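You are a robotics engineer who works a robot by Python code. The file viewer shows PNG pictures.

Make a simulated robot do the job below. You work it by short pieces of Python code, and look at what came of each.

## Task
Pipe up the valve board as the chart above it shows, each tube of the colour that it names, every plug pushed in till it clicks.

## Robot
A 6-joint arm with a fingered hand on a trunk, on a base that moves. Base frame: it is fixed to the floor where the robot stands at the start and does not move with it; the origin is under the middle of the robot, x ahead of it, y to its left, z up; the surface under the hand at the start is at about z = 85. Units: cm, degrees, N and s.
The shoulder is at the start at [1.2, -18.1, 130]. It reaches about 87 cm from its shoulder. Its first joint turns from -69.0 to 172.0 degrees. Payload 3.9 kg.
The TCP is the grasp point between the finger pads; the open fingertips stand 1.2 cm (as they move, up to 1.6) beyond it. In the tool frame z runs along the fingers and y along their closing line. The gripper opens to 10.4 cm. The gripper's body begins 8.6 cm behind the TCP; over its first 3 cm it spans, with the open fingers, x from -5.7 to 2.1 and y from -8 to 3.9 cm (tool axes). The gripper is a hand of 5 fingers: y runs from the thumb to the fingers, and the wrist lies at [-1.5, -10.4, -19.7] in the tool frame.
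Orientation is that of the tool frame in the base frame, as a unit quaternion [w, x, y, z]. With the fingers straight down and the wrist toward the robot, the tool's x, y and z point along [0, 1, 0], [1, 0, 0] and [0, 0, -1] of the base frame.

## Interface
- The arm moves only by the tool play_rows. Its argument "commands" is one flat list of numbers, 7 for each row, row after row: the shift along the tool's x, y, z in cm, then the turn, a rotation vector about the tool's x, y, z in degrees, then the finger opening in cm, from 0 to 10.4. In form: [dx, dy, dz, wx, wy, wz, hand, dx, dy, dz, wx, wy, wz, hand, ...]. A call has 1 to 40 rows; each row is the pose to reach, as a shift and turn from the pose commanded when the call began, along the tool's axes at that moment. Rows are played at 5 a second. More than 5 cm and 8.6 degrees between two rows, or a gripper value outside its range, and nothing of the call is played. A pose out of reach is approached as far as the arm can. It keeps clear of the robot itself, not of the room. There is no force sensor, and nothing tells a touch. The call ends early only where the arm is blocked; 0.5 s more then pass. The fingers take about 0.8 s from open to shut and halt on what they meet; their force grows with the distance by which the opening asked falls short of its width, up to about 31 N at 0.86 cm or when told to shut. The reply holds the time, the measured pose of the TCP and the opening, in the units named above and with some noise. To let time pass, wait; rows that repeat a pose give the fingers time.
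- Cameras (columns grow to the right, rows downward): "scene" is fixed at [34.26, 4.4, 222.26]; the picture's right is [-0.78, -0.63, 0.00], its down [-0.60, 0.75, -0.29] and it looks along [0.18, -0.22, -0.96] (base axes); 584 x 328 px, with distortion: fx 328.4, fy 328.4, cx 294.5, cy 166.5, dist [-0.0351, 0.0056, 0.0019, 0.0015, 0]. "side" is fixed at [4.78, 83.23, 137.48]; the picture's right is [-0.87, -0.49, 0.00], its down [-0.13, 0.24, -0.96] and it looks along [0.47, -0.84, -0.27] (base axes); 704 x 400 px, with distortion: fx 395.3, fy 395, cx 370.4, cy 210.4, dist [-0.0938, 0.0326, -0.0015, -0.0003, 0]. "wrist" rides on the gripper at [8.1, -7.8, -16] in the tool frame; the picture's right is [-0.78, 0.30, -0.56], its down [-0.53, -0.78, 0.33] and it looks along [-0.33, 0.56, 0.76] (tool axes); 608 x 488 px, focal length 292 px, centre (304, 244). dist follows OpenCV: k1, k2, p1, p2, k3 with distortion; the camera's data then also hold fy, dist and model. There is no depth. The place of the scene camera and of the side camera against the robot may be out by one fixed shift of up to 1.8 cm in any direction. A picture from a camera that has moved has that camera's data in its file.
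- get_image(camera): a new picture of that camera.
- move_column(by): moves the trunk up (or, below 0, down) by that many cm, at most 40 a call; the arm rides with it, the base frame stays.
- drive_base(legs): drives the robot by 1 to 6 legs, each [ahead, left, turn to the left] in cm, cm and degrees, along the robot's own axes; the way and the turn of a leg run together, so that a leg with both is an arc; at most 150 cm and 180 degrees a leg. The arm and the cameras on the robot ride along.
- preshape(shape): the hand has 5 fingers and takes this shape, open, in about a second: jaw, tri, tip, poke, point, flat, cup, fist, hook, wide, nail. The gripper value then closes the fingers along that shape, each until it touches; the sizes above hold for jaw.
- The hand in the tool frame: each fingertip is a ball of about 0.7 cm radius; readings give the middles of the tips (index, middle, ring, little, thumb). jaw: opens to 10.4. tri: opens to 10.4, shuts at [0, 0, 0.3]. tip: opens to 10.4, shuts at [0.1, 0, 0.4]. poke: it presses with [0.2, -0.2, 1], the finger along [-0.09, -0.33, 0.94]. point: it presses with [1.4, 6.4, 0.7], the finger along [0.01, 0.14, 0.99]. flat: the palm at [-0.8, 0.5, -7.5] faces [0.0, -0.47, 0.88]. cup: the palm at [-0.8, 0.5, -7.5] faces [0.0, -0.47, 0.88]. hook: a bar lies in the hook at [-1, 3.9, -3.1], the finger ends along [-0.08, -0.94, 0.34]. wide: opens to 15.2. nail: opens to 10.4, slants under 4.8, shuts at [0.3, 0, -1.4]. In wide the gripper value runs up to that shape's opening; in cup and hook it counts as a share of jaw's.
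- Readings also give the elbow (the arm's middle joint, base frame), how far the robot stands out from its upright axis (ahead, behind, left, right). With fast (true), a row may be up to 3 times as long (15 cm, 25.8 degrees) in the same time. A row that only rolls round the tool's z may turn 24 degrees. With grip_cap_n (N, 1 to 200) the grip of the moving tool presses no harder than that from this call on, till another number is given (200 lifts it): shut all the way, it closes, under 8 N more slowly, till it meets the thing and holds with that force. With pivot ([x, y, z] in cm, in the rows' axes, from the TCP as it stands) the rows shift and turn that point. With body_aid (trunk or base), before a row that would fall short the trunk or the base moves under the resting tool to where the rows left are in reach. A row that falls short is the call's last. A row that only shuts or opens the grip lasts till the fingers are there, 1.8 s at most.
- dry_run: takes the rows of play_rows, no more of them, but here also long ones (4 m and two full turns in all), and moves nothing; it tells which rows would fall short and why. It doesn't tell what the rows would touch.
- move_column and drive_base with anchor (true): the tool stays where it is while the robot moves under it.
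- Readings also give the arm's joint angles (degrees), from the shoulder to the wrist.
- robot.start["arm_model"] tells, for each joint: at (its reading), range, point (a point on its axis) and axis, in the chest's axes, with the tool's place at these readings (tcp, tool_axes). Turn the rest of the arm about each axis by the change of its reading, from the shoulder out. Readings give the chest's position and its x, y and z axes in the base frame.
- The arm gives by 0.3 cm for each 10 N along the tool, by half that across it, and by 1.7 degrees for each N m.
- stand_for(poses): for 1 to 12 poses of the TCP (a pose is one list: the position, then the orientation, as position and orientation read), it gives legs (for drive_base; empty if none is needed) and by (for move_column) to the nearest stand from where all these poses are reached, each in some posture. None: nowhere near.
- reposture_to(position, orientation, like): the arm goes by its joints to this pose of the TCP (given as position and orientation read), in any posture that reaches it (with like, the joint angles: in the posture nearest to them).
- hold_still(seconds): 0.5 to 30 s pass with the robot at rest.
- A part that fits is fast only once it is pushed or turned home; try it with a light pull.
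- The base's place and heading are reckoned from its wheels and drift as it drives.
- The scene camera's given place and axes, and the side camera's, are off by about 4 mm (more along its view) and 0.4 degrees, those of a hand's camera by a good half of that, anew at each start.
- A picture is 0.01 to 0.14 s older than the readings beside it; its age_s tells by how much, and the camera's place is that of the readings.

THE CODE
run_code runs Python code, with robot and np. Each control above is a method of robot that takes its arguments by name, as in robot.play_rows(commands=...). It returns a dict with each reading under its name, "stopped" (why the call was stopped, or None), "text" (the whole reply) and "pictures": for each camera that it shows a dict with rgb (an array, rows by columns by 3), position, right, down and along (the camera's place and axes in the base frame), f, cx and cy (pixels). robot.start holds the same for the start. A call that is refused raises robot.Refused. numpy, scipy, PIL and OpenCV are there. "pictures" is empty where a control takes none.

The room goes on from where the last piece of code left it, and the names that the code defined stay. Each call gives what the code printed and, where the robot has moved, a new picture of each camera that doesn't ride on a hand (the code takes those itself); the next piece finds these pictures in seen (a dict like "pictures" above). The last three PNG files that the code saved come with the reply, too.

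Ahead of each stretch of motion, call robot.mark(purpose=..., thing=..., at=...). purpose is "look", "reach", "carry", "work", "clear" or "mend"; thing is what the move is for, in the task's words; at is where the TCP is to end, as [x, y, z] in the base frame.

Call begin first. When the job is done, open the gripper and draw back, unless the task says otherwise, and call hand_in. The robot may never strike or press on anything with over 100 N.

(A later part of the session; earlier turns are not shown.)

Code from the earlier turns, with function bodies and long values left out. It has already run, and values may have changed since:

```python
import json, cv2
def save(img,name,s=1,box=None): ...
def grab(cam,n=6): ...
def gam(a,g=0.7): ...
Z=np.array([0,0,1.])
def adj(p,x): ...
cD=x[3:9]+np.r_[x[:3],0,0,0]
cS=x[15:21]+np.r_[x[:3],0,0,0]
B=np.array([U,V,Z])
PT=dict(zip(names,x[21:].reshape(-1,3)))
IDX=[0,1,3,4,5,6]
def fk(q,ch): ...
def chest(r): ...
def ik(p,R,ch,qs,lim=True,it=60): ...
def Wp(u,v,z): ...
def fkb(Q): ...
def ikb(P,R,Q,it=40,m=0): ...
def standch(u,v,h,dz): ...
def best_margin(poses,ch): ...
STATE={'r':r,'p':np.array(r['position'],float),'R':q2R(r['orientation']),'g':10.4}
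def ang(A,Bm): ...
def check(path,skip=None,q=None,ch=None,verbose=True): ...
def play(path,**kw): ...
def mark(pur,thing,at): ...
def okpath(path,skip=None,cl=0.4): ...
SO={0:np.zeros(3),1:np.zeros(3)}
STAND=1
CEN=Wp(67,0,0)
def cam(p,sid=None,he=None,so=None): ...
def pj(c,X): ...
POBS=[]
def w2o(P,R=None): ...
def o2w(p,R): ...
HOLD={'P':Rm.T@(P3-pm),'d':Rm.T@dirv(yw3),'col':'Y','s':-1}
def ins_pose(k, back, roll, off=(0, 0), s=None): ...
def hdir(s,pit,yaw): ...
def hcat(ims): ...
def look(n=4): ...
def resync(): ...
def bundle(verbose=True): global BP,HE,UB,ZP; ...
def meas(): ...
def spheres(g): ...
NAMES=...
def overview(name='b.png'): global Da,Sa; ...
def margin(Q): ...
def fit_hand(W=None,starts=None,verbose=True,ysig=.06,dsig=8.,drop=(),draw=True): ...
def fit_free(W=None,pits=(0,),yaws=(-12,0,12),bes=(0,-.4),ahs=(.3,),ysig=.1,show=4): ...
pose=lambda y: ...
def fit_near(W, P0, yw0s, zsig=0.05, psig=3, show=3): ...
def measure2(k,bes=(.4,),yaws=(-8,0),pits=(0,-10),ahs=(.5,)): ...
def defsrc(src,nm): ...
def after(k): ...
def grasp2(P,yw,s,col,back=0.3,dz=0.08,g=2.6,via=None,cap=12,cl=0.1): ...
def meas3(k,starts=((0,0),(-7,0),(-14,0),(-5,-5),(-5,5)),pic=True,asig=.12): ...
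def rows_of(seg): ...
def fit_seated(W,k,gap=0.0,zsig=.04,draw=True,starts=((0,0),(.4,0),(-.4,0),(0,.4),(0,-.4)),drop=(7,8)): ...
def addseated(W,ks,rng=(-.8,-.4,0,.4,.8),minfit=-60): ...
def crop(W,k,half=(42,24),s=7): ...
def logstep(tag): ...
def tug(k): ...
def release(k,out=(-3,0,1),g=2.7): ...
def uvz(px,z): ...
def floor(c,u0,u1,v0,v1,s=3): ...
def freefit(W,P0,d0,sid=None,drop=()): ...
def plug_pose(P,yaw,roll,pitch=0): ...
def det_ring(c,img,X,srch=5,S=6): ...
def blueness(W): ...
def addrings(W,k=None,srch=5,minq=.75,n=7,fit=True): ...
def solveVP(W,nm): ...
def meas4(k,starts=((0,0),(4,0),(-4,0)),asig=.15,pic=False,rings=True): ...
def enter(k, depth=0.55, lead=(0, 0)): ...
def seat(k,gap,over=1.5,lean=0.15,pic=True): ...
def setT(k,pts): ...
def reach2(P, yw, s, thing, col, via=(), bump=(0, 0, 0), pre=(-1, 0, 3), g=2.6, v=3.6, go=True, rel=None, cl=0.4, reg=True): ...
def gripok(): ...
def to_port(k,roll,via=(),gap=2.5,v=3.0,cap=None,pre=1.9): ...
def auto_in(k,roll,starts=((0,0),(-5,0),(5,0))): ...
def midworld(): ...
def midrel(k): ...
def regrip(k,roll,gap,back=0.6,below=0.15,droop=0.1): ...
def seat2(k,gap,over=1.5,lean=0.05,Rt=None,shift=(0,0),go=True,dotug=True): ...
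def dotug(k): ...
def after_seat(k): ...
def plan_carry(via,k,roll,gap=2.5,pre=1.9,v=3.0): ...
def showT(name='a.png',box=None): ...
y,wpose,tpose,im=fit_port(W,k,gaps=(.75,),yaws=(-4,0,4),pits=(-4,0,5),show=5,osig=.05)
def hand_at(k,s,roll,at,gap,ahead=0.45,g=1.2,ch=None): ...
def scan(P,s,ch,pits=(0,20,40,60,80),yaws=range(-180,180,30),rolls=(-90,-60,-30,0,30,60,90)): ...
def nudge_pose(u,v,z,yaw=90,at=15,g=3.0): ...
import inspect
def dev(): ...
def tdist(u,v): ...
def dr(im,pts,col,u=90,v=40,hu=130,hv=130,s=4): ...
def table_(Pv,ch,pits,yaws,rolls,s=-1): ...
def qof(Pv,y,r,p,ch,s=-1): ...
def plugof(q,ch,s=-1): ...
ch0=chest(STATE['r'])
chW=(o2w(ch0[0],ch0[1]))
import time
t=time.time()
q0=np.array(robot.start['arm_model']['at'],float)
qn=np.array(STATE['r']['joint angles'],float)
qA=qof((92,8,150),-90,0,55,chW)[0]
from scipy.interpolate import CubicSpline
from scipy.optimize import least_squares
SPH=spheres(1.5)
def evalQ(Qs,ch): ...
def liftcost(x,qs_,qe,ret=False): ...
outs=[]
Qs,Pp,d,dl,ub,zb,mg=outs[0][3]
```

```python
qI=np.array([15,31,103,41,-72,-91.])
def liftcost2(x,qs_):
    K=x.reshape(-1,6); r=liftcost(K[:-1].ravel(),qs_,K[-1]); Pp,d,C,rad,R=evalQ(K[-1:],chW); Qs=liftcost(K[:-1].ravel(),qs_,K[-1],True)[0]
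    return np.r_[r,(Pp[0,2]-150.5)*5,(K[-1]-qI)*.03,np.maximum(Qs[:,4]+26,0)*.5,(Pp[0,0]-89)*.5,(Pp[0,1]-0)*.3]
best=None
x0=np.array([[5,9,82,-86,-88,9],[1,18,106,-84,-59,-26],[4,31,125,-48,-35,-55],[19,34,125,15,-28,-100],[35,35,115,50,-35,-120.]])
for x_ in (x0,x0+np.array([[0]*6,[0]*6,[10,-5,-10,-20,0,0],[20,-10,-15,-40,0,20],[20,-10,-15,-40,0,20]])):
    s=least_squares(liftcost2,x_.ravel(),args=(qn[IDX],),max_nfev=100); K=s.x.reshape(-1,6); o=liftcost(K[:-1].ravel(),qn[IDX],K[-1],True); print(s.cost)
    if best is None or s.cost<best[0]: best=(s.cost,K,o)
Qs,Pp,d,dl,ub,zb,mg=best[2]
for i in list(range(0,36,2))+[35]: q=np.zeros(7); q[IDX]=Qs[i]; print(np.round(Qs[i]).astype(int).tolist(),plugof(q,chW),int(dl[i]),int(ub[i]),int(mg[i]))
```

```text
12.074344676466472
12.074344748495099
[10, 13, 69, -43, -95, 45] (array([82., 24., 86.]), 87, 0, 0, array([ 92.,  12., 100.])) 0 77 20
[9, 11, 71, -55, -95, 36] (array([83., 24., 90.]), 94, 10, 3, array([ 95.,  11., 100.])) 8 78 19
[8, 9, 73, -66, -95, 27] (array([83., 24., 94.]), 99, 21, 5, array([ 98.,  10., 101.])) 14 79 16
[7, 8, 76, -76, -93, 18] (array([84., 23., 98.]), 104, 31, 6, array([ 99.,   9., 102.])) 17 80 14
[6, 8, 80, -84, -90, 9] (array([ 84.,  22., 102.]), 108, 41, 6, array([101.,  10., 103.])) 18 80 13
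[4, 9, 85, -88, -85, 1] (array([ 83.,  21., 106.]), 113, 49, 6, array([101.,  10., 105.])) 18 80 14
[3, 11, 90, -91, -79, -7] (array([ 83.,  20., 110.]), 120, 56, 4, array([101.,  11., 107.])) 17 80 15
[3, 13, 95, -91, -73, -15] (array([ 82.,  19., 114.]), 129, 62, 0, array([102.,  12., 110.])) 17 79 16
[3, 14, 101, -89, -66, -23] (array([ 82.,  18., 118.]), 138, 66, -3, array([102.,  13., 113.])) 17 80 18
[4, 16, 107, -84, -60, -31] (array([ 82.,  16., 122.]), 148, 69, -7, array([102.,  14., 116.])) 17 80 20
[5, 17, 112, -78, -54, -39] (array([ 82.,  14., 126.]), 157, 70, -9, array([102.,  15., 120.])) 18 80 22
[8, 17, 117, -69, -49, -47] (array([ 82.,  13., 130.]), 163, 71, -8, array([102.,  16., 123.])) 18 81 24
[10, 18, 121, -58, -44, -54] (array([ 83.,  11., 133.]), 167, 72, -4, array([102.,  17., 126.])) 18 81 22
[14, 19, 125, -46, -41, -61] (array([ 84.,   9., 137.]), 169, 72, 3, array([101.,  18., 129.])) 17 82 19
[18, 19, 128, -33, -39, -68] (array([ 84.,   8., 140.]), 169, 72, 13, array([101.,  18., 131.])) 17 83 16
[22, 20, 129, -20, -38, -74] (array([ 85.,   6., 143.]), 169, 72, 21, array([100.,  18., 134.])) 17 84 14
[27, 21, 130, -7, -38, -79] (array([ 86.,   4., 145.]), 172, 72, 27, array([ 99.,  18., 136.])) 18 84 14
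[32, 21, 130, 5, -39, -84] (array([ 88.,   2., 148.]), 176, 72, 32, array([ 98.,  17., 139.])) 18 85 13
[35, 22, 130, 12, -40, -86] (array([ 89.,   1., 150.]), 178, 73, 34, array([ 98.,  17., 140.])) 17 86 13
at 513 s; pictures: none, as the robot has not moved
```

```python
def liftcost2(x,qs_):
    K=x.reshape(-1,6); r=liftcost(K[:-1].ravel(),qs_,K[-1]); Pp,d,C,rad,R=evalQ(K[-1:],chW); Qs=liftcost(K[:-1].ravel(),qs_,K[-1],True)[0]
    return np.r_[r,(Pp[0,2]-151)*5,(K[-1]-qI)*.03,np.maximum(Qs[:,4]+26,0)*.5,(Pp[0,0]-85)*1.5,(Pp[0,1]-0)*.3]
s=least_squares(liftcost2,best[1].ravel(),args=(qn[IDX],),max_nfev=100); K=s.x.reshape(-1,6)
KK=np.vstack([qn[IDX],K]); spl=CubicSpline(np.linspace(0,1,len(KK)),KK,bc_type='natural')
resync(); pf,Rf,_,_=fk(qn,ch0); dp=STATE['p']-pf; dR=STATE['R']@Rf.T
n=34; tt=np.linspace(0,1,n+1)[1:]; vel=np.minimum(np.minimum(0.25+tt*5,1),0.22+(1-tt)*2.6); ss=np.cumsum(vel)/vel.sum()
path=[]
for s_ in ss:
    q=np.zeros(7); q[IDX]=spl(s_); p,R,_,_=fk(q,ch0); path.append((p+dp,dR@R,0))
print(plugof(q,chW),np.round(q[IDX]),max(np.linalg.norm(a[0]-b[0]) for a,b in zip(path,path[1:])),max(ang(a[1],b[1]) for a,b in zip(path,path[1:])))
if okpath(path):
    mark('carry','blue tube from behind the board',path[-1][0]); play([(STATE['p'],STATE['R'],0)]+path,grip_cap_n=31)
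    W=look(8); im=fit_hand(starts=[(0,0),(5,0),(-5,0)]); save(hcat([gam(W['rgb']).astype(np.uint8),im]),'a.png')
```

```text
(array([ 85.,   2., 150.]), -170, 73, 15, array([ 96.,  17., 142.])) [ 38.  26. 127.  10. -45. -86.] 2.828274665421287 7.3410816651419255
rows 34 ikerr 0.00 margin 14 maxdq 8 clear (2.3, 'tip', 'table', 0) q [37, 26, 126, 10, -44, -85]
t 521.2 uvz [ 83.09  -1.35 151.1 ] err [0.1  0.09 0.07] (reply [-0.04  0.22  0.06] ) rot 0.3 grip 0.77 tips [0.41, 1.13, -1.25] [0.15, -1.33, -1.49] q [37, 26, 127, 10, -45, -86] 
  fit -60.2 [ 0.18  0.17 -0.8 ] pitch 15.0 yaw 15.1 |  fit -56.8 [-0.1  -0.12 -0.79] pitch 1.8 yaw -2.0 | below tips 0.17 ahead 0.58
at 523 s; pictures: scene, side, a.png
```

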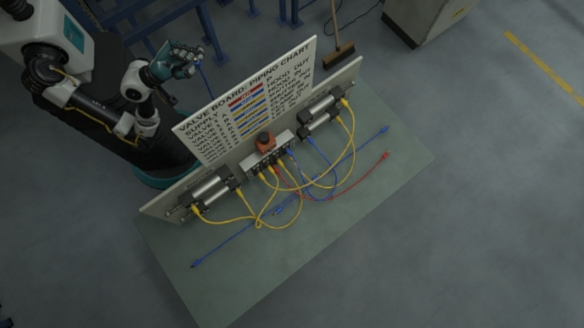

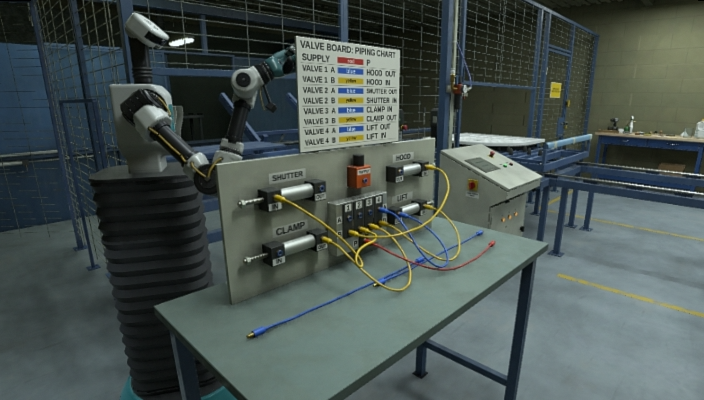

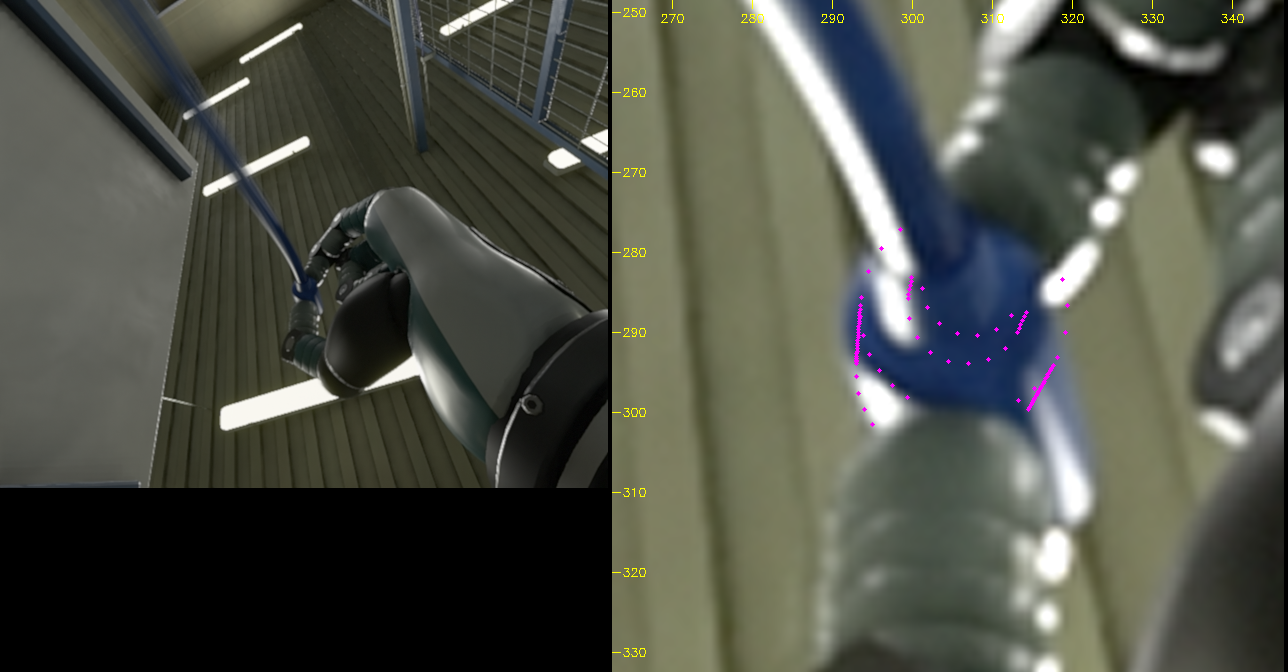

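```python
HOLD.update(P=np.array([-0.1,-0.12,-0.82]),d=hdir(-1,1.5,-1))
def ins_w(k,back,roll):
    p,R=ins_pose(k,back,roll); return o2w(p,R)
for v0 in (25,32,40,48):
  for h in (-20,-10,0,10):
    ch=standch(-2,v0,h,4.5); m,Q=best_margin([ins_w('3A',b,-25) for b in (-.7,5)],ch)
    ks=[(y,r,pt) for y in (-150,-120,-90,-60,-30) for r in (-30,0,30) for pt in (65,80)]
    m2,Q2=best_margin([wpose(Wp(40,32,151),y,r,pt,-1) for y,r,pt in ks],ch); i=m2.argmax()
    print(v0,h,m.round(0),np.round(Q[0]).astype(int).tolist(),'| hang',int(m2[i]),ks[i],np.round(Q2[i]).astype(int).tolist())
```

```text
25 -20 [-9. 16.] [73, -8, 11, 31, -54, 172] | hang -9 (-150, -30, 65) [124, -23, 2, -98, -115, -32]
25 -10 [15. 27.] [56, 2, 45, 30, -69, -132] | hang -9 (-150, -30, 65) [156, -23, 2, -65, -115, 8]
25 0 [26. 36.] [46, 14, 63, 35, -73, -124] | hang -9 (-150, -30, 65) [160, -23, 2, -59, -115, 16]
25 10 [33. 43.] [34, 29, 75, 44, -72, -114] | hang -9 (-150, -30, 65) [162, -23, 2, -57, -115, 19]
32 -20 [-9. 14.] [81, -3, 2, 34, -51, 172] | hang -9 (-150, -30, 65) [124, -23, 2, -94, -115, -25]
32 -10 [-9. 25.] [77, 8, 4, 39, -55, 172] | hang -9 (-150, -30, 65) [146, -23, 2, -73, -115, 2]
32 0 [18. 33.] [51, 21, 51, 42, -72, -132] | hang -9 (-150, -30, 65) [152, -23, 2, -70, -115, 7]
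32 10 [28. 39.] [37, 36, 66, 53, -71, -122] | hang -9 (-150, -30, 65) [153, -23, 2, -72, -115, 8]
40 -20 [-9. -9.] [78, 4, 5, 36, -59, 172] | hang -9 (-150, -30, 65) [122, -23, 2, -93, -115, -23]
40 -10 [-9. 11.] [82, 14, 2, 40, -55, 172] | hang -9 (-150, -30, 65) [128, -23, 2, -89, -115, -15]
40 0 [-9. 23.] [70, 26, 15, 46, -64, 172] | hang -9 (-150, -30, 65) [109, -22, 2, -111, -115, -42]
40 10 [14. 31.] [48, 40, 44, 58, -70, -139] | hang 5 (-150, 0, 65) [68, -17, 60, -140, -108, -66]
48 -20 [-9. -9.] [80, 9, 2, 37, -62, 169] | hang -9 (-150, -30, 65) [119, -23, 2, -93, -115, -23]
48 -10 [-9. -9.] [79, 19, 2, 42, -63, 169] | hang -9 (-150, -30, 65) [104, -22, 2, -111, -115, -44]
48 0 [-9. -9.] [73, 30, 9, 49, -68, 172] | hang 4 (-150, -30, 80) [69, -9, 53, -146, -111, -84]
48 10 [-9. 14.] [60, 43, 24, 58, -71, 172] | hang 14 (-150, 0, 80) [56, -9, 80, -137, -87, -76]
at 523 s; pictures: none, as the robot has not moved
```

```python
ks=[(y,r,pt) for y in range(-180,180,30) for r in (-30,0,30) for pt in (72,)]
for u0,v0,h in [(-2,40,20),(-2,48,20),(-2,48,30),(-2,56,30),(-2,56,40),(-8,48,20),(-8,48,30),(-8,56,30),(-8,40,20),(-8,40,10),(-2,62,30)]:
    ch=standch(u0,v0,h,4.5); m,Q=best_margin([ins_w('3A',b,-25) for b in (-.7,5)],ch); o=[]
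    for Pv in ((40,34,151),(42,26,151)):
        m2,Q2=best_margin([wpose(Wp(*Pv),y,r,pt,-1) for y,r,pt in ks],ch); m2=np.where((Q2[:,3]>-40),m2,-9); i=m2.argmax(); o.append((int(m2[i]),ks[i],np.round(Q2[i]).astype(int).tolist()))
    print((u0,v0,h),m.round(0),np.round(Q[0]).astype(int).tolist(),'| hang',o)
```

```text
(-2, 40, 20) [23.  6.] [24, 58, 59, 78, -62, -129] | hang [(-9, (-180, -30, 72), [158, -14, 2, -51, -115, 38]), (-9, (-180, -30, 72), [170, 2, 2, -51, -115, 60])]
(-2, 48, 20) [-9. 15.] [51, 56, 23, 70, -69, 172] | hang [(-9, (-180, -30, 72), [170, 1, 2, -51, -115, 58]), (-9, (-180, -30, 72), [170, 15, 2, -47, -115, 81])]
(-2, 48, 30) [-9. -9.] [49, 68, 2, -91, 67, -9] | hang [(-9, (-180, -30, 72), [157, 14, 15, -44, -115, 62]), (-9, (-180, -30, 72), [148, 25, 27, -31, -115, 78])]
(-2, 56, 30) [-9. -9.] [79, 78, 2, -116, 60, -20] | hang [(-9, (-180, -30, 72), [165, 24, 2, -32, -115, 89]), (-9, (-180, -30, 72), [25, 86, 122, -58, -111, 172])]
(-2, 56, 40) [-9. -9.] [-16, 67, 3, -32, 66, 4] | hang [(-9, (-180, -30, 72), [156, 34, 27, -16, -115, 122]), (-9, (-180, -30, 72), [54, 77, 123, -52, -111, 160])]
(-8, 48, 20) [-9. -9.] [45, 52, 36, 73, -74, 172] | hang [(-9, (-180, -30, 72), [161, 2, 2, -51, -115, 56]), (9, (-60, 0, 72), [45, 1, 134, -39, -67, -107])]
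(-8, 48, 30) [-9. -9.] [-66, 102, 25, 68, 66, -14] | hang [(-9, (-180, -30, 72), [158, 16, 2, -44, -114, 67]), (3, (-60, 0, 72), [38, 32, 140, -35, -82, -88])]
(-8, 56, 30) [-9. -9.] [-66, 98, 25, 85, 69, -17] | hang [(0, (-60, 0, 72), [40, 28, 144, -36, -84, -94]), (-9, (-180, -30, 72), [25, 80, 116, -60, -102, 172])]
(-8, 40, 20) [-9. 22.] [64, 46, 14, 56, -63, 172] | hang [(2, (90, -30, 72), [45, 63, 106, 161, -59, -160]), (0, (-60, 30, 72), [41, -5, 143, -14, -63, -108])]
(-8, 40, 10) [-9. 13.] [67, 34, 20, 47, -63, 172] | hang [(23, (90, -30, 72), [54, 38, 103, 141, -68, -146]), (16, (60, -30, 72), [40, 68, 117, 145, -35, -154])]
(-2, 62, 30) [-9. -9.] [108, 89, 2, -148, 51, -17] | hang [(-9, (-180, -30, 72), [28, 80, 126, -63, -104, 172]), (-9, (-180, -30, 72), [41, 73, 112, -72, -99, 169])]
at 523 s; pictures: none, as the robot has not moved
```

```python
def tail(p,R):
    P=p+R@HOLD['P']; d=R@HOLD['d']; off=-d*6; off[2]=0
    return np.array([P+off-h*Z for h in np.linspace(8,61,14)])
q=np.array(STATE['r']['joint angles'],float)
WP3=[(143,62,-118),(134,94,-120),(85,100,-100),(35,94,-55),(3,78,-15),(-15,62,8)]
L=legs_to(WP3); T=track(L); print(L); ride2(q,T,g=1.5,extra=tail); print(min(np.hypot(T[:,0]+15.3,T[:,1]-81.9)),T[:,:2].max(0))
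W=look(1); ims=[look(1)['rgb'] for i in range(3)]; save(hcat([gam(a).astype(np.uint8) for a in ims]),'a.png')
```

```text
[[-28.8, -11.9, 0.7], [-23.6, -23.4, -2.0], [11.2, -48.3, 20.0], [-5.1, -51.4, 45.0], [-17.4, -32.1, 40.0], [-17.1, -17.2, 23.0]]
{'table': (3.6, 60), 'board': (11.2, 0), 'chart': (8.8, 0), 'valve': (13.2, 0), 'sup': (13.5, 0), 'cl': (14.2, 2), 'sh': (14.2, 2), 'rodl': (14.9, 13), 'foot': (5.1, 11)} base-table min 34.6
[[85.0, 1.0, 151.0, 53.0], [86.0, 16.0, 151.0, 55.0], [88.0, 31.0, 151.0, 57.0], [83.0, 48.0, 151.0, 57.0], [78.0, 65.0, 151.0, 61.0], [60.0, 61.0, 151.0, 50.0], [42.0, 53.0, 151.0, 45.0], [38.0, 43.0, 151.0, 47.0], [38.0, 31.0, 151.0, 39.0], [42.0, 31.0, 151.0, 36.0], [46.0, 31.0, 151.0, 35.0], [44.0, 34.0, 151.0, 39.0], [42.0, 36.0, 151.0, 45.0]]
14.003955999565285 [142.99 102.29]
at 527 s; pictures: a.png
```

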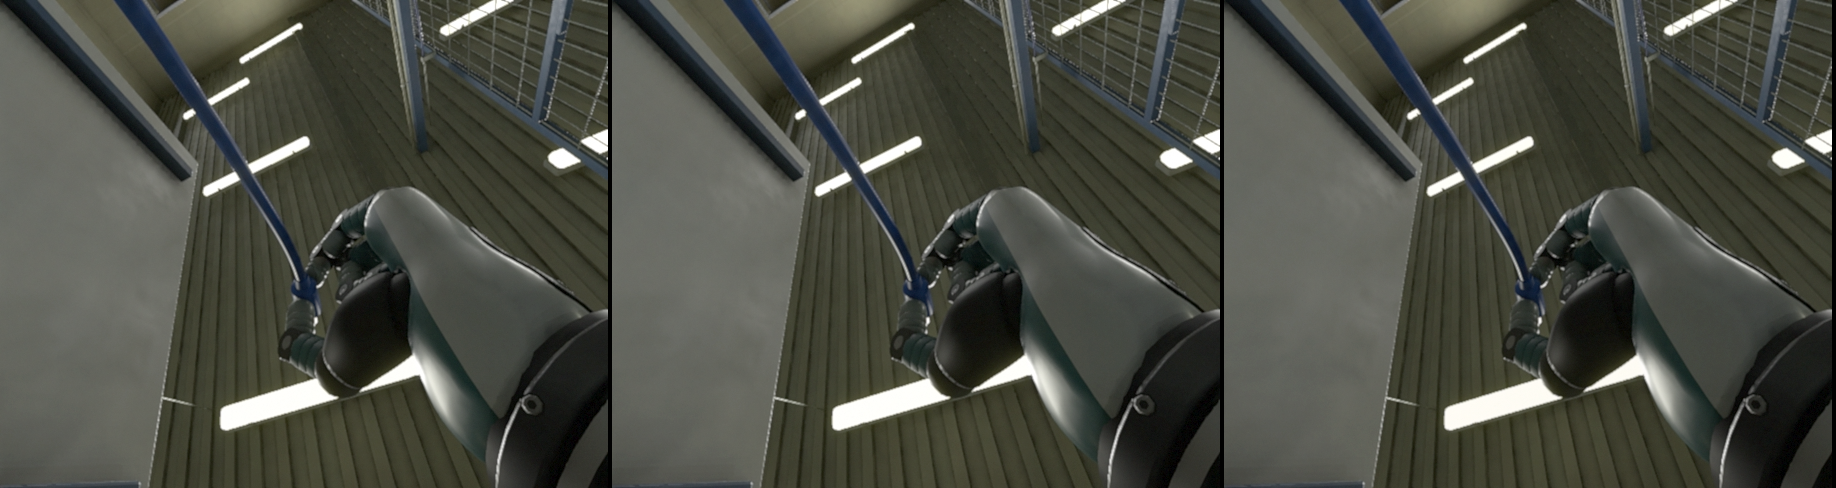

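```python
WP3=[(143,62,-118),(134,94,-120),(85,100,-100),(33,93,-52),(0,70,-8),(-17,56,14)]
L=legs_to(WP3); T=track(L); ride2(q,T,g=1.5,extra=tail); print(min(np.hypot(T[:,0]+15.3,T[:,1]-81.9)))
mark('carry','blue tube from behind the board',w2o(Wp(42,36,151)))
drive_legs(L); print(STATE['r']['fingertips'],STATE['r']['grip_width'])
save(gam(STATE['W']['rgb']).astype(np.uint8),'a.png',1.5)
```

```text
{'Y1': (12.4, 50), 'table': (3.6, 60), 'board': (11.2, 0), 'chart': (8.8, 0), 'valve': (13.2, 0), 'sup': (13.5, 0), 'cl': (14.2, 2), 'sh': (14.2, 2), 'rodl': (14.9, 13), 'foot': (5.1, 11)} base-table min 32.2
[[85.0, 1.0, 151.0, 53.0], [86.0, 16.0, 151.0, 55.0], [88.0, 31.0, 151.0, 57.0], [83.0, 48.0, 151.0, 57.0], [78.0, 65.0, 151.0, 61.0], [60.0, 61.0, 151.0, 50.0], [42.0, 53.0, 151.0, 45.0], [38.0, 42.0, 151.0, 47.0], [39.0, 30.0, 151.0, 38.0], [43.0, 29.0, 151.0, 33.0], [48.0, 29.0, 151.0, 33.0], [46.0, 33.0, 151.0, 39.0], [43.0, 36.0, 151.0, 46.0]]
18.267089065801436
drove to [-21.2  59.3  11.3] clock 544.0 tcp [ 37.78  35.55 151.08] 
[[0.41, 1.13, -1.25], [-0.73, -0.17, -5.91], [-2.55, -0.37, -6.47], [-3.7, -0.62, -7.0], [0.29, -1.46, -1.33]] 0.76
at 545 s; pictures: scene, side, a.png
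```

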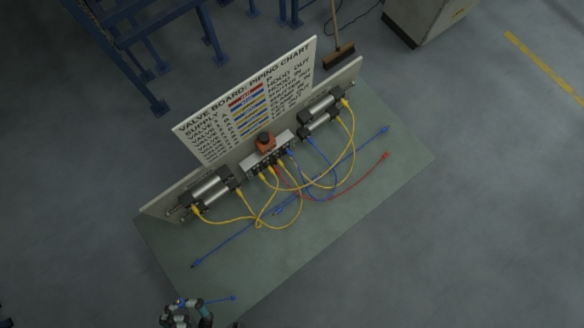

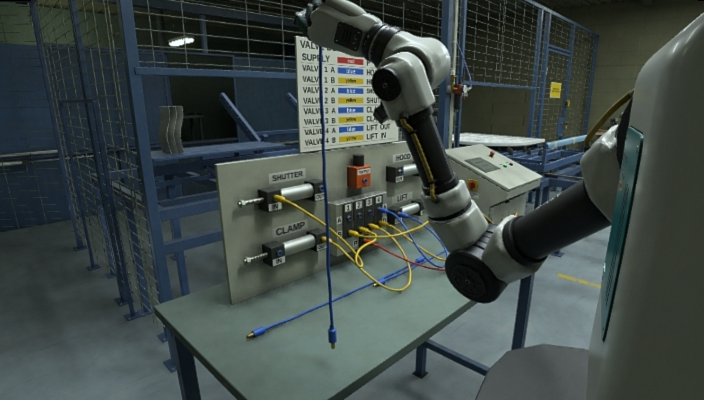

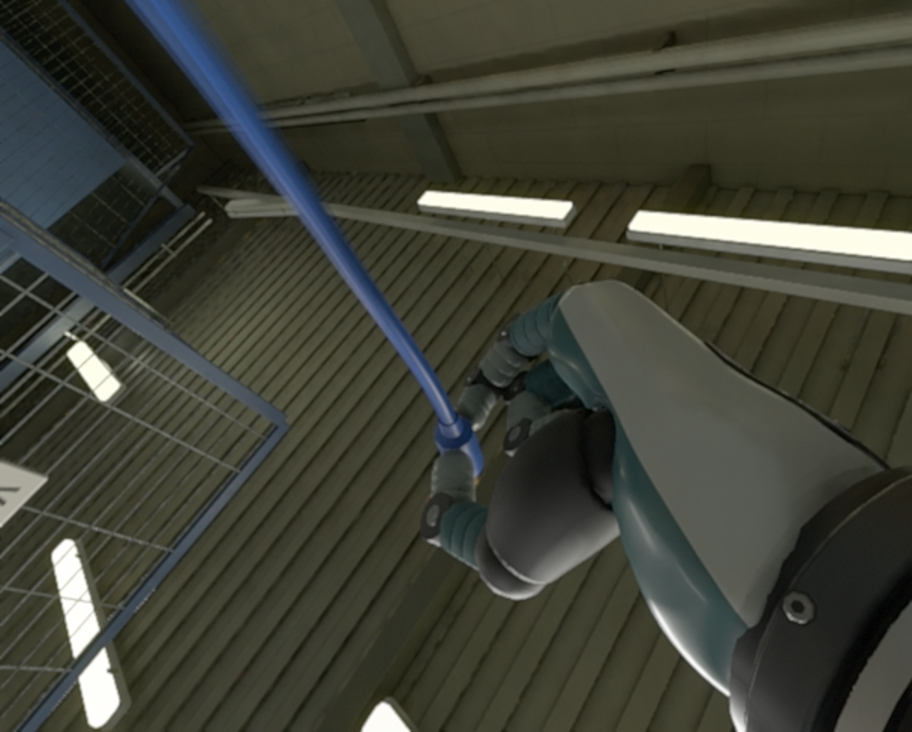

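```python
Sa=adj(grab('scene',3),cS); Da=adj(grab('side',3),cD)
pm,Rm=o2w(*meas()); Pw=pm+Rm@HOLD['P']; print(B@Pw,pjd(Sa,Pw),pjd(Da,Pw))
save(hcat([cv2.resize(gam(Sa['rgb'])[250:328,140:260].astype(np.uint8),None,fx=7,fy=7),cv2.resize(gam(Da['rgb'])[0:78,270:390].astype(np.uint8),None,fx=7,fy=7)]),'a.png')
ch0=chest(STATE['r']); chW=o2w(*ch0); qn=np.array(STATE['r']['joint angles'],float); print(plugof(qn,chW))
S2=(-2,28,10); stands=[chW,standch(-11.5,44,10.6,4.5),standch(*S2,4.5)]
for Pv in ((42,12,134),(44,6,128),(46,2,122),(48,0,116)):
    ks=[(y,r,pt) for y in (-90,-70,-50,-30) for r in (-40,-20,0,20) for pt in (35,45,55,65)]
    ms=[];Qq=[]
    for ch in stands:
        m,Q=best_margin([wpose(Wp(*Pv),y,r,pt,-1) for y,r,pt in ks],ch); ms.append(m); Qq.append(Q)
    ms=np.array(ms); o=np.argsort(-ms.min(0))[:4]
    for i in o: print(Pv,ks[i],ms[:,i].round(0),np.round(Qq[0][i]).astype(int).tolist(),np.round(Qq[2][i]).astype(int).tolist())
```

```text
[ 37.05  35.79 150.74] [[184.16 317.1 ]] [[329.02  10.38]]
(array([ 37.,  36., 150.]), -40, 73, 16, array([ 17.,  35., 142.]))
(42, 12, 134) (-90, -40, 65) [11. 28.  2.] [60, 21, 39, -88, -76, -37] [35, -21, 88, -122, -88, -63]
(42, 12, 134) (-90, -40, 55) [12. 23.  0.] [63, 20, 40, -79, -79, -43] [40, -23, 87, -116, -93, -65]
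(42, 12, 134) (-90, -40, 45) [12. 17. -9.] [67, 19, 40, -70, -83, -47] [45, -23, 87, -109, -100, -68]
(42, 12, 134) (-90, -40, 35) [11. 11. -9.] [72, 19, 38, -62, -86, -50] [50, -23, 87, -102, -107, -70]
(44, 6, 128) (-90, -20, 45) [19. 32.  3.] [53, 27, 52, -58, -65, -35] [30, -20, 102, -98, -80, -56]
(44, 6, 128) (-90, -20, 35) [20. 25.  2.] [56, 27, 53, -48, -70, -40] [35, -21, 103, -91, -88, -59]
(44, 6, 128) (-90, -20, 65) [16. 37.  1.] [47, 29, 47, -81, -58, -21] [21, -16, 100, -111, -70, -49]
(44, 6, 128) (-90, -20, 55) [18. 36.  1.] [49, 28, 50, -69, -61, -29] [25, -19, 101, -104, -74, -53]
(46, 2, 122) (-70, 20, 65) [20. 32. 20.] [20, 57, 53, -136, -26, 91] [-10, 18, 119, -88, -33, -2]
(46, 2, 122) (-50, 0, 65) [13. 25. 19.] [17, 61, 57, -141, -18, 96] [-11, 17, 123, -71, -29, -25]
(46, 2, 122) (-70, 20, 55) [13. 33. 12.] [18, 58, 57, -120, -18, 84] [-7, 10, 123, -73, -32, -17]
(46, 2, 122) (-70, -40, 35) [13. 29.  9.] [56, 30, 41, -44, -59, -51] [28, -12, 103, -77, -88, -71]
(48, 0, 116) (-30, -40, 65) [11. 29. 12.] [29, 50, 42, -137, -16, 60] [-6, 10, 111, -80, -36, -38]
(48, 0, 116) (-70, 20, 55) [11. 29. 21.] [28, 52, 41, -153, -24, 110] [-10, 19, 111, -88, -35, 10]
(48, 0, 116) (-50, -20, 65) [12. 32. 11.] [30, 48, 40, -130, -20, 59] [-5, 9, 109, -85, -39, -27]
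(48, 0, 116) (-50, 20, 35) [12. 10. 21.] [25, 62, 56, 141, -17, -159] [-18, 37, 123, -50, -30, 9]
at 549 s; pictures: a.png
```

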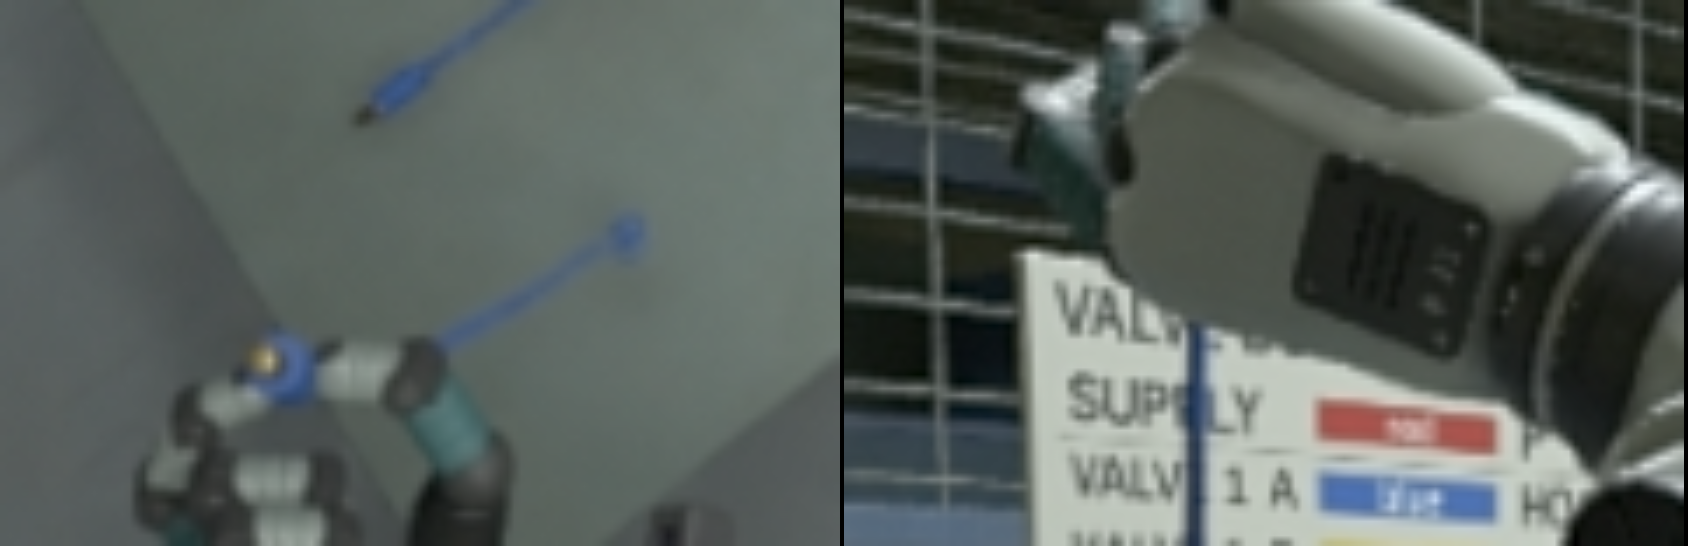

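```python
from scipy.optimize import least_squares
uvS=np.array([140+281/7-.5,250+368/7-.5])
X=least_squares(lambda x:pjd(Sa,np.r_[x,Pw[2]])[0]-uvS,Pw[:2]).x; print(B@np.r_[X,Pw[2]],B@Pw)
p_,R_,pts,axs=fk(qn,chW)
im=gam(Da['rgb']).astype(np.uint8).copy(); im=cv2.resize(im,None,fx=2,fy=2)
for P_ in list(pts)+[pts[2]+4*axs[2],pts[2]-4*axs[2]]:
    m=pjd(Da,P_)[0]*2; cv2.circle(im,(int(m[0]),int(m[1])),4,(255,0,255),-1)
save(im,'a.png'); print(SO[STAND],CEN, B@CEN)
```

```text
[ 39.96  35.01 150.74] [ 37.05  35.79 150.74]
[1.39 1.91 1.14] [ 65.04 -16.1    0.  ] [67. -0.  0.]
at 549 s; pictures: a.png
```

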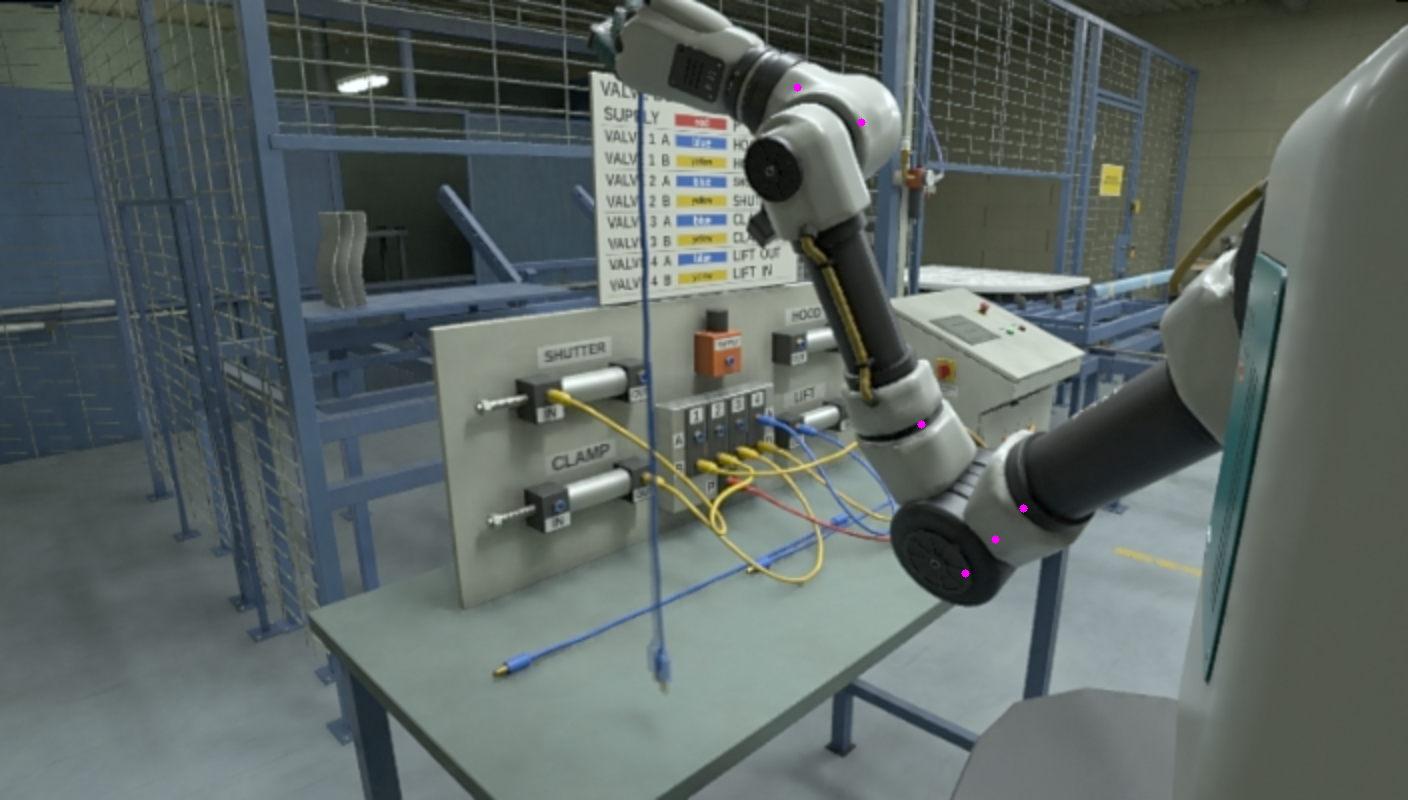

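```python
SO[STAND]=SO[STAND]+np.r_[(X-Pw[:2]),0]; print(base_w()); chW=o2w(*ch0); resync()
def ins_w(k,back,roll):
    p,R=ins_pose(k,back,roll); return o2w(p,R)
S2=(-2.5,33,11); ch2=standch(*S2,4.5)
print(best_margin([ins_w('3A',b,-25) for b in (-.7,5)],ch2))
for end in ((37,10,126,-70,-15,52),(36,10,124,-60,-10,48),(36,10,124,-50,0,45),(36,10,124,-75,-20,40)):
    ws=[PP(39.5,27,147.5,-50,8,68,2.6),PP(38,17,138,-60,-3,62,2.8),PP(*end,2.6)]
    path=plan(ws); qs(path,3)
    e,mm,w,qe=check(path,verbose=False); print('at S2',plugof(qe,ch2))
```

```text
(np.float64(-18.27977915530858), np.float64(58.49083559609598), np.float64(11.340068171610078))
(array([25.94, 38.04]), array([[  37.65,   37.72,   63.24,   54.67,  -69.81, -124.  ],
       [  20.12,   46.75,   83.39,   62.37,  -66.06, -112.62]]))
tubes {'Y1': (24.1, 'imcp', 17), 'Y2': (32.0, 'imcp', 17), 'R': (40.4, 'ipip', 17), 'Y4': (40.3, 'itip', 17), 'B3': (36.9, 'itip', 17)}
rows 18 ikerr 0.00 margin 17 maxdq 7 clear (27.5, 'imcp', 'SHI', 16) q [9, 45, 105, -36, -67, -34]
True [[40.0, 35.0, 151.0], [40.0, 30.0, 149.0], [39.0, 24.0, 145.0], [38.0, 18.0, 140.0], [38.0, 13.0, 133.0], [37.0, 10.0, 127.0]]
[[36, 27, 127, 9, -44, -84], [34, 33, 125, -1, -47, -74], [25, 43, 122, -15, -50, -57], [13, 53, 118, -26, -55, -37], [9, 51, 113, -32, -62, -34], [9, 46, 106, -35, -66, -34]]
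at S2 (array([ 52., -15., 126.]), -69, 51, -15, array([ 39.,   1., 126.]))
tubes {'Y1': (25.1, 'ipip', 17), 'Y2': (31.7, 'ipip', 17), 'R': (39.7, 'itip', 17), 'Y4': (39.6, 'itip', 17), 'B3': (36.2, 'itip', 17)}
rows 18 ikerr 2.85 margin 14 maxdq 13 clear (28.1, 'fore', 'table', 0) q [-14, 70, 112, -28, -61, 0]
dry: would fall short: row 13, 14, 15, 16, 17, 18 (row 13: the arm can't take that pose from this posture; short by 1.8 cm and 2.0 degrees; the last pose is in reach with the trunk moved by -30.0 cm; with body_aid the robot looks for a place from which the rows are in reach)
fingertips at the last pose, 
False [[40.0, 35.0, 151.0], [40.0, 30.0, 149.0], [39.0, 23.0, 145.0], [38.0, 17.0, 139.0], [37.0, 13.0, 132.0], [36.0, 10.0, 125.0]]
Traceback (most recent call last):
  File "code325", line 8, in <module>
    path=plan(ws); qs(path,3)
                   ~~^^^^^^^^
TypeError: 'NoneType' object is not iterable
at 549 s; pictures: scene, side
```

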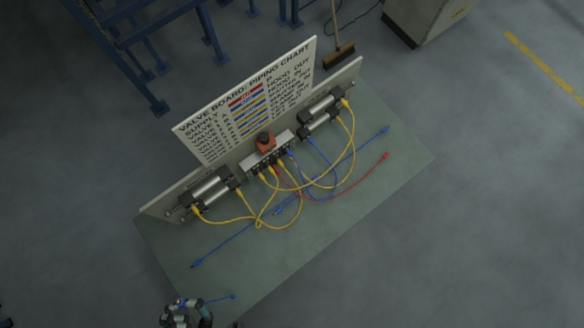

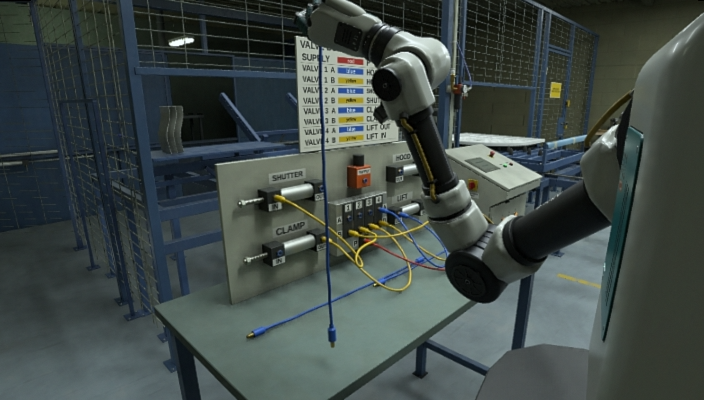

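```python
ws=[PP(39.8,27,147.5,-50,8,68,2.4),PP(39,19,138,-62,-3,62,2.6),PP(38,12.5,124,-72,-15,50,2.4)]
path=plan(ws)
if path:
    qs(path,3); mark('carry','blue tube: lay its tail at the front left',path[-1][0]); play(path,grip_cap_n=31); overview(); save(gam(STATE['W']['rgb']).astype(np.uint8),'a.png',1.5)
```

```text
tubes {'Y1': (21.5, 'imcp', 18), 'Y2': (30.1, 'ipip', 18), 'R': (39.6, 'ipip', 18), 'Y4': (39.8, 'itip', 18), 'B3': (36.4, 'itip', 18)}
rows 19 ikerr 0.01 margin 17 maxdq 5 clear (25.0, 'imcp', 'SHI', 17) q [15, 35, 102, -42, -67, -39]
True [[40.0, 35.0, 151.0], [40.0, 30.0, 149.0], [40.0, 24.0, 145.0], [39.0, 20.0, 140.0], [39.0, 16.0, 133.0], [38.0, 13.0, 127.0], [38.0, 12.0, 124.0]]
[[36, 27, 127, 9, -44, -84], [34, 32, 125, -1, -46, -75], [28, 37, 121, -15, -50, -63], [22, 39, 117, -29, -55, -52], [17, 38, 112, -36, -60, -46], [15, 36, 105, -41, -65, -41], [15, 35, 102, -42, -67, -39]]
t 552.9 uvz [ 34.75  10.36 124.59] err [0.07 0.01 0.16] (reply [0.03 0.03 0.12] ) rot 0.5 grip 0.76 tips [0.41, 1.13, -1.25] [0.29, -1.46, -1.33] q [15, 34, 102, -43, -67, -40]
at 553 s; pictures: scene, side, b.png, a.png
```

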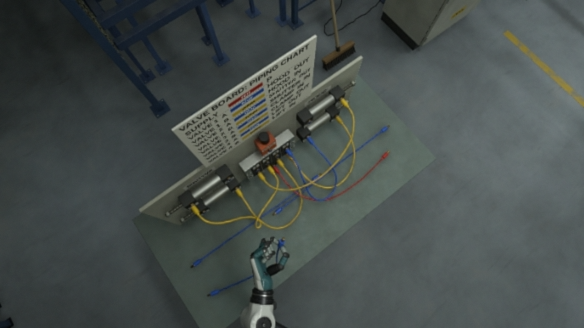

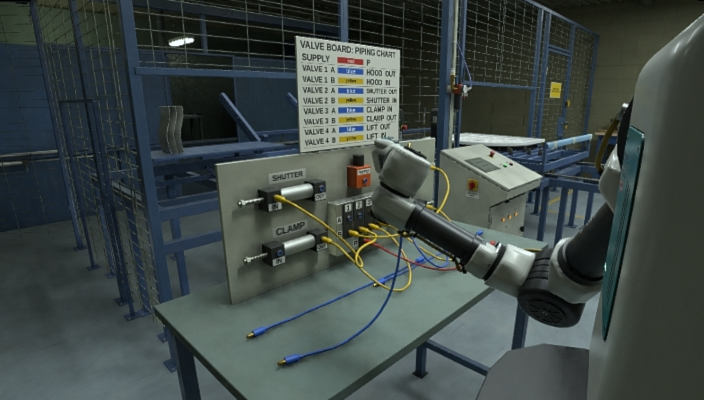

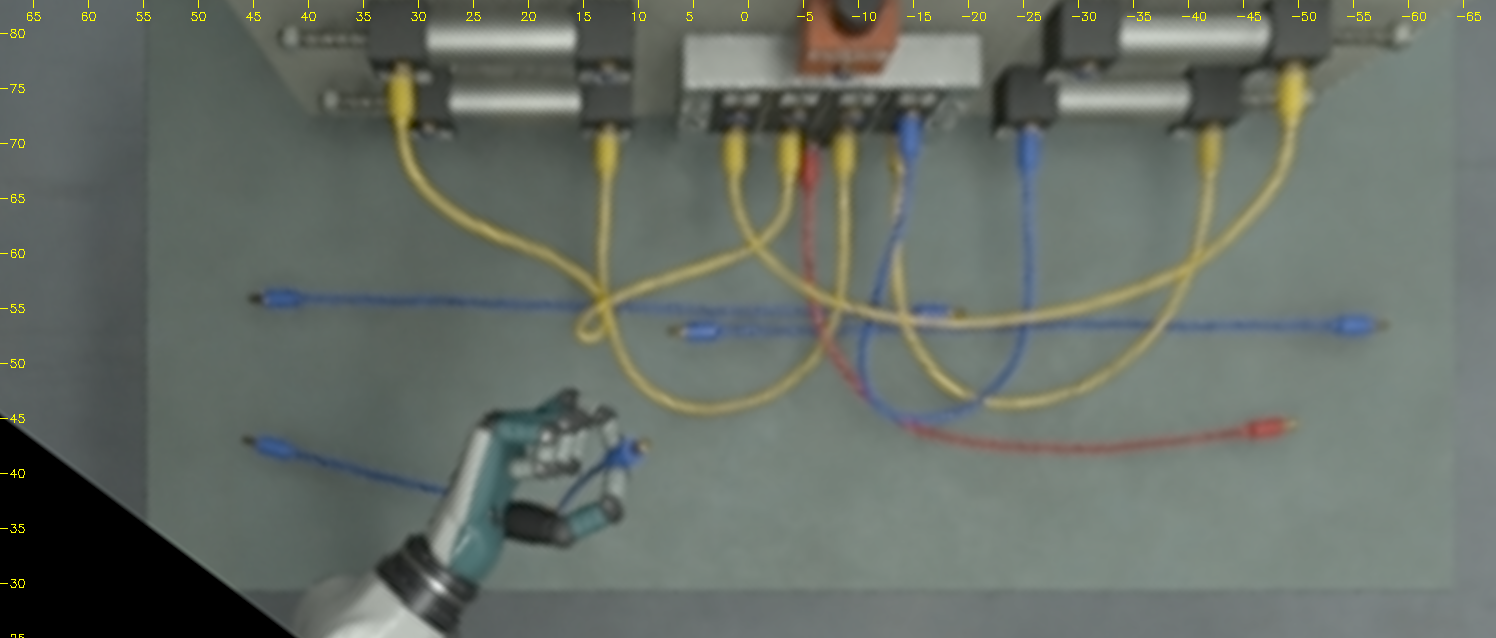

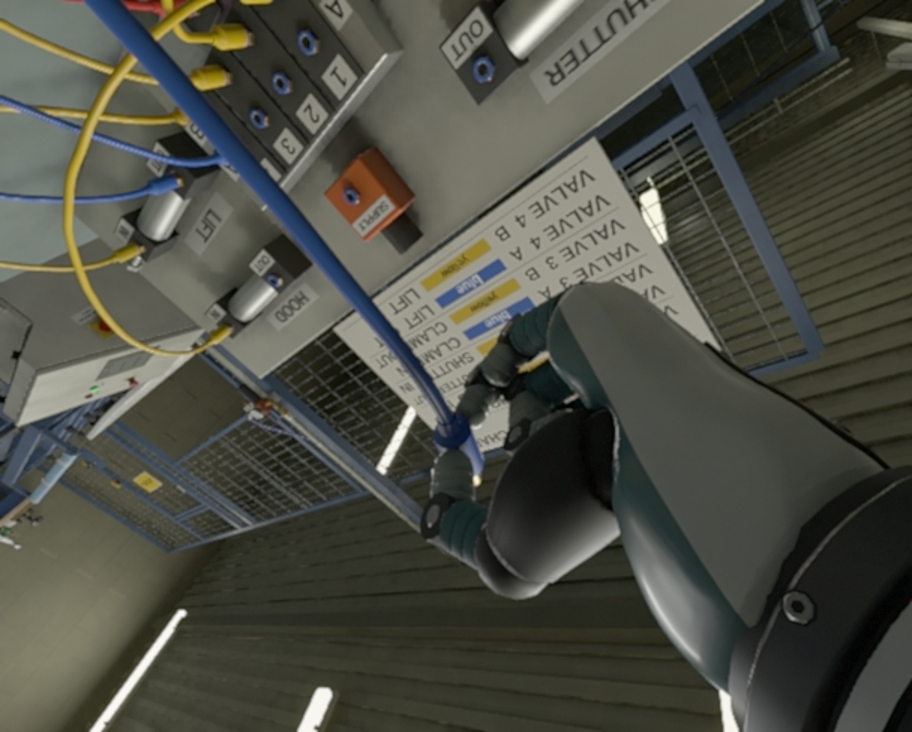

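```python
W=look(6)
man={'1A':(308,42),'2A':(281,84),'3A':(259,119),'SUP':(352,196),'SHO':(484,70),'HOO':(273,283)}
Xs=np.array([PT[k] for k in man]); uv=np.array(list(man.values()))/1.5-1/6
s=least_squares(lambda so:(pj(cam(W,so=so),Xs)-uv).ravel(),SO[STAND]); print(SO[STAND],s.x,s.fun.round(1)); SO[STAND]=s.x; print(base_w())
```

```text
[4.03 0.46 1.14] [4.84 1.61 4.86] [ 0.3  0.5  0.5 -0.5 -0.4 -0.3 -0.9 -0.2 -0.4 -0.3 -0.8 -1.2]
(np.float64(-21.290875901353616), np.float64(53.91105976825551), np.float64(15.0606557768764))
at 553 s; pictures: none, as the robot has not moved
```

```python
defsrc(inspect.getsource(bundle).replace("x[n1:n2]/np.tile([1.5,1.5,1],len(sids))","(x[n1:n2]-x0[n1:n2])/np.tile([1.5,1.5,1],len(sids))"),'bundle')
nm=addrings(W,srch=5,minq=.8); bundle(); print(base_w())
defsrc('''def drive(dv,du=0.,turn=0.):
    u,v,h=base_w(); drive_legs(legs_to([(u+du,v+dv,h+turn)]))
''','drive')
ch0=chest(STATE['r']); qn=np.array(STATE['r']['joint angles'],float); print(plugof(qn,o2w(*ch0)))
for S2 in ((-2.5,33,11),(-2.5,32,9),(-2.5,34,13)):
    ch2=standch(*S2,4.5); print(S2,best_margin([ins_w('3A',b,-25) for b in (-.7,5)],ch2)[0],plugof(qn,ch2))
    L=legs_to([S2]); ride2(qn,track(L),g=1.5)
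```

```text
W86 1A(-2.2,-0.5 q0.94 n65) 2A(-1.8,-0.3 q0.92 n49) 3A(-1.7,0.0 q0.89 n36) SHO(-1.0,-0.7 q0.93 n76)
rms 0.51 HE [-0.13  0.04  0.22  0.01 -0.11 -0.14] sd [0.03 0.02 0.04 0.04 0.03 0.04] board [  0.23  67.38  -4.57   4.62 101.52  97.01  92.3  112.22  17.53  32.54  97.62 112.64   0.04] SO [5.3, 1.47, 4.38] ZP 85.85 lastVP [ 0.02  0.02  0.01  0.02  0.01 -0.04] viewrms [0.4, 0.4, 0.6, 0.3]
(np.float64(-20.37284967501796), np.float64(54.66153630412293), np.float64(14.579327693991633))
(array([ 38.,  12., 125.]), -68, 50, -15, array([ 25.,  29., 125.]))
(-2.5, 33, 11) [25.89 38.  ] (array([ 53., -12., 124.]), -71, 50, -15, array([ 41.,   5., 125.]))
{'board': (14.9, 10), 'chart': (14.9, 10), 'sup': (10.6, 10)} base-table min 31.5
[[38.0, 11.0, 125.0, 49.0], [46.0, -1.0, 125.0, 40.0], [53.0, -14.0, 125.0, 32.0]]
(-2.5, 32, 9) [25.46 37.74] (array([ 52., -15., 124.]), -73, 50, -15, array([ 40.,   2., 125.]))
{'sup': (12.6, 10)} base-table min 31.5
[[38.0, 11.0, 125.0, 49.0], [45.0, -2.0, 125.0, 40.0], [52.0, -17.0, 125.0, 31.0]]
(-2.5, 34, 13) [26.2  32.86] (array([ 55.,  -9., 124.]), -69, 50, -15, array([ 42.,   7., 125.]))
{'board': (13.5, 10), 'chart': (13.5, 10), 'sup': (9.1, 10)} base-table min 31.5
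[[38.0, 11.0, 125.0, 49.0], [47.0, 0.0, 125.0, 40.0], [55.0, -11.0, 125.0, 32.0]]
at 553 s; pictures: none, as the robot has not moved
```

```python
mark('carry','blue tube to '+NAMES['3A'],w2o(Wp(53,-12,124)))
drive_legs(legs_to([(-2.5,33,11)])); overview(); W=look(6); nm=addrings(W,srch=8,minq=.85)
if any(o[0]==nm for o in POBS): bundle()
print(base_w()); save(gam(W['rgb']).astype(np.uint8),'a.png',1.5)
save(gam(Da['rgb'])[140:380,260:520].astype(np.uint8),'c.png',4)
```

```text
drove to [-2.4 32.7 11. ] clock 555.7 tcp [ 53.59 -14.86 124.6 ] 
W87 
(np.float64(-2.3598928259577803), np.float64(32.74538049262404), np.float64(10.979327693991635))
at 556 s; pictures: scene, side, b.png, a.png, c.png
```

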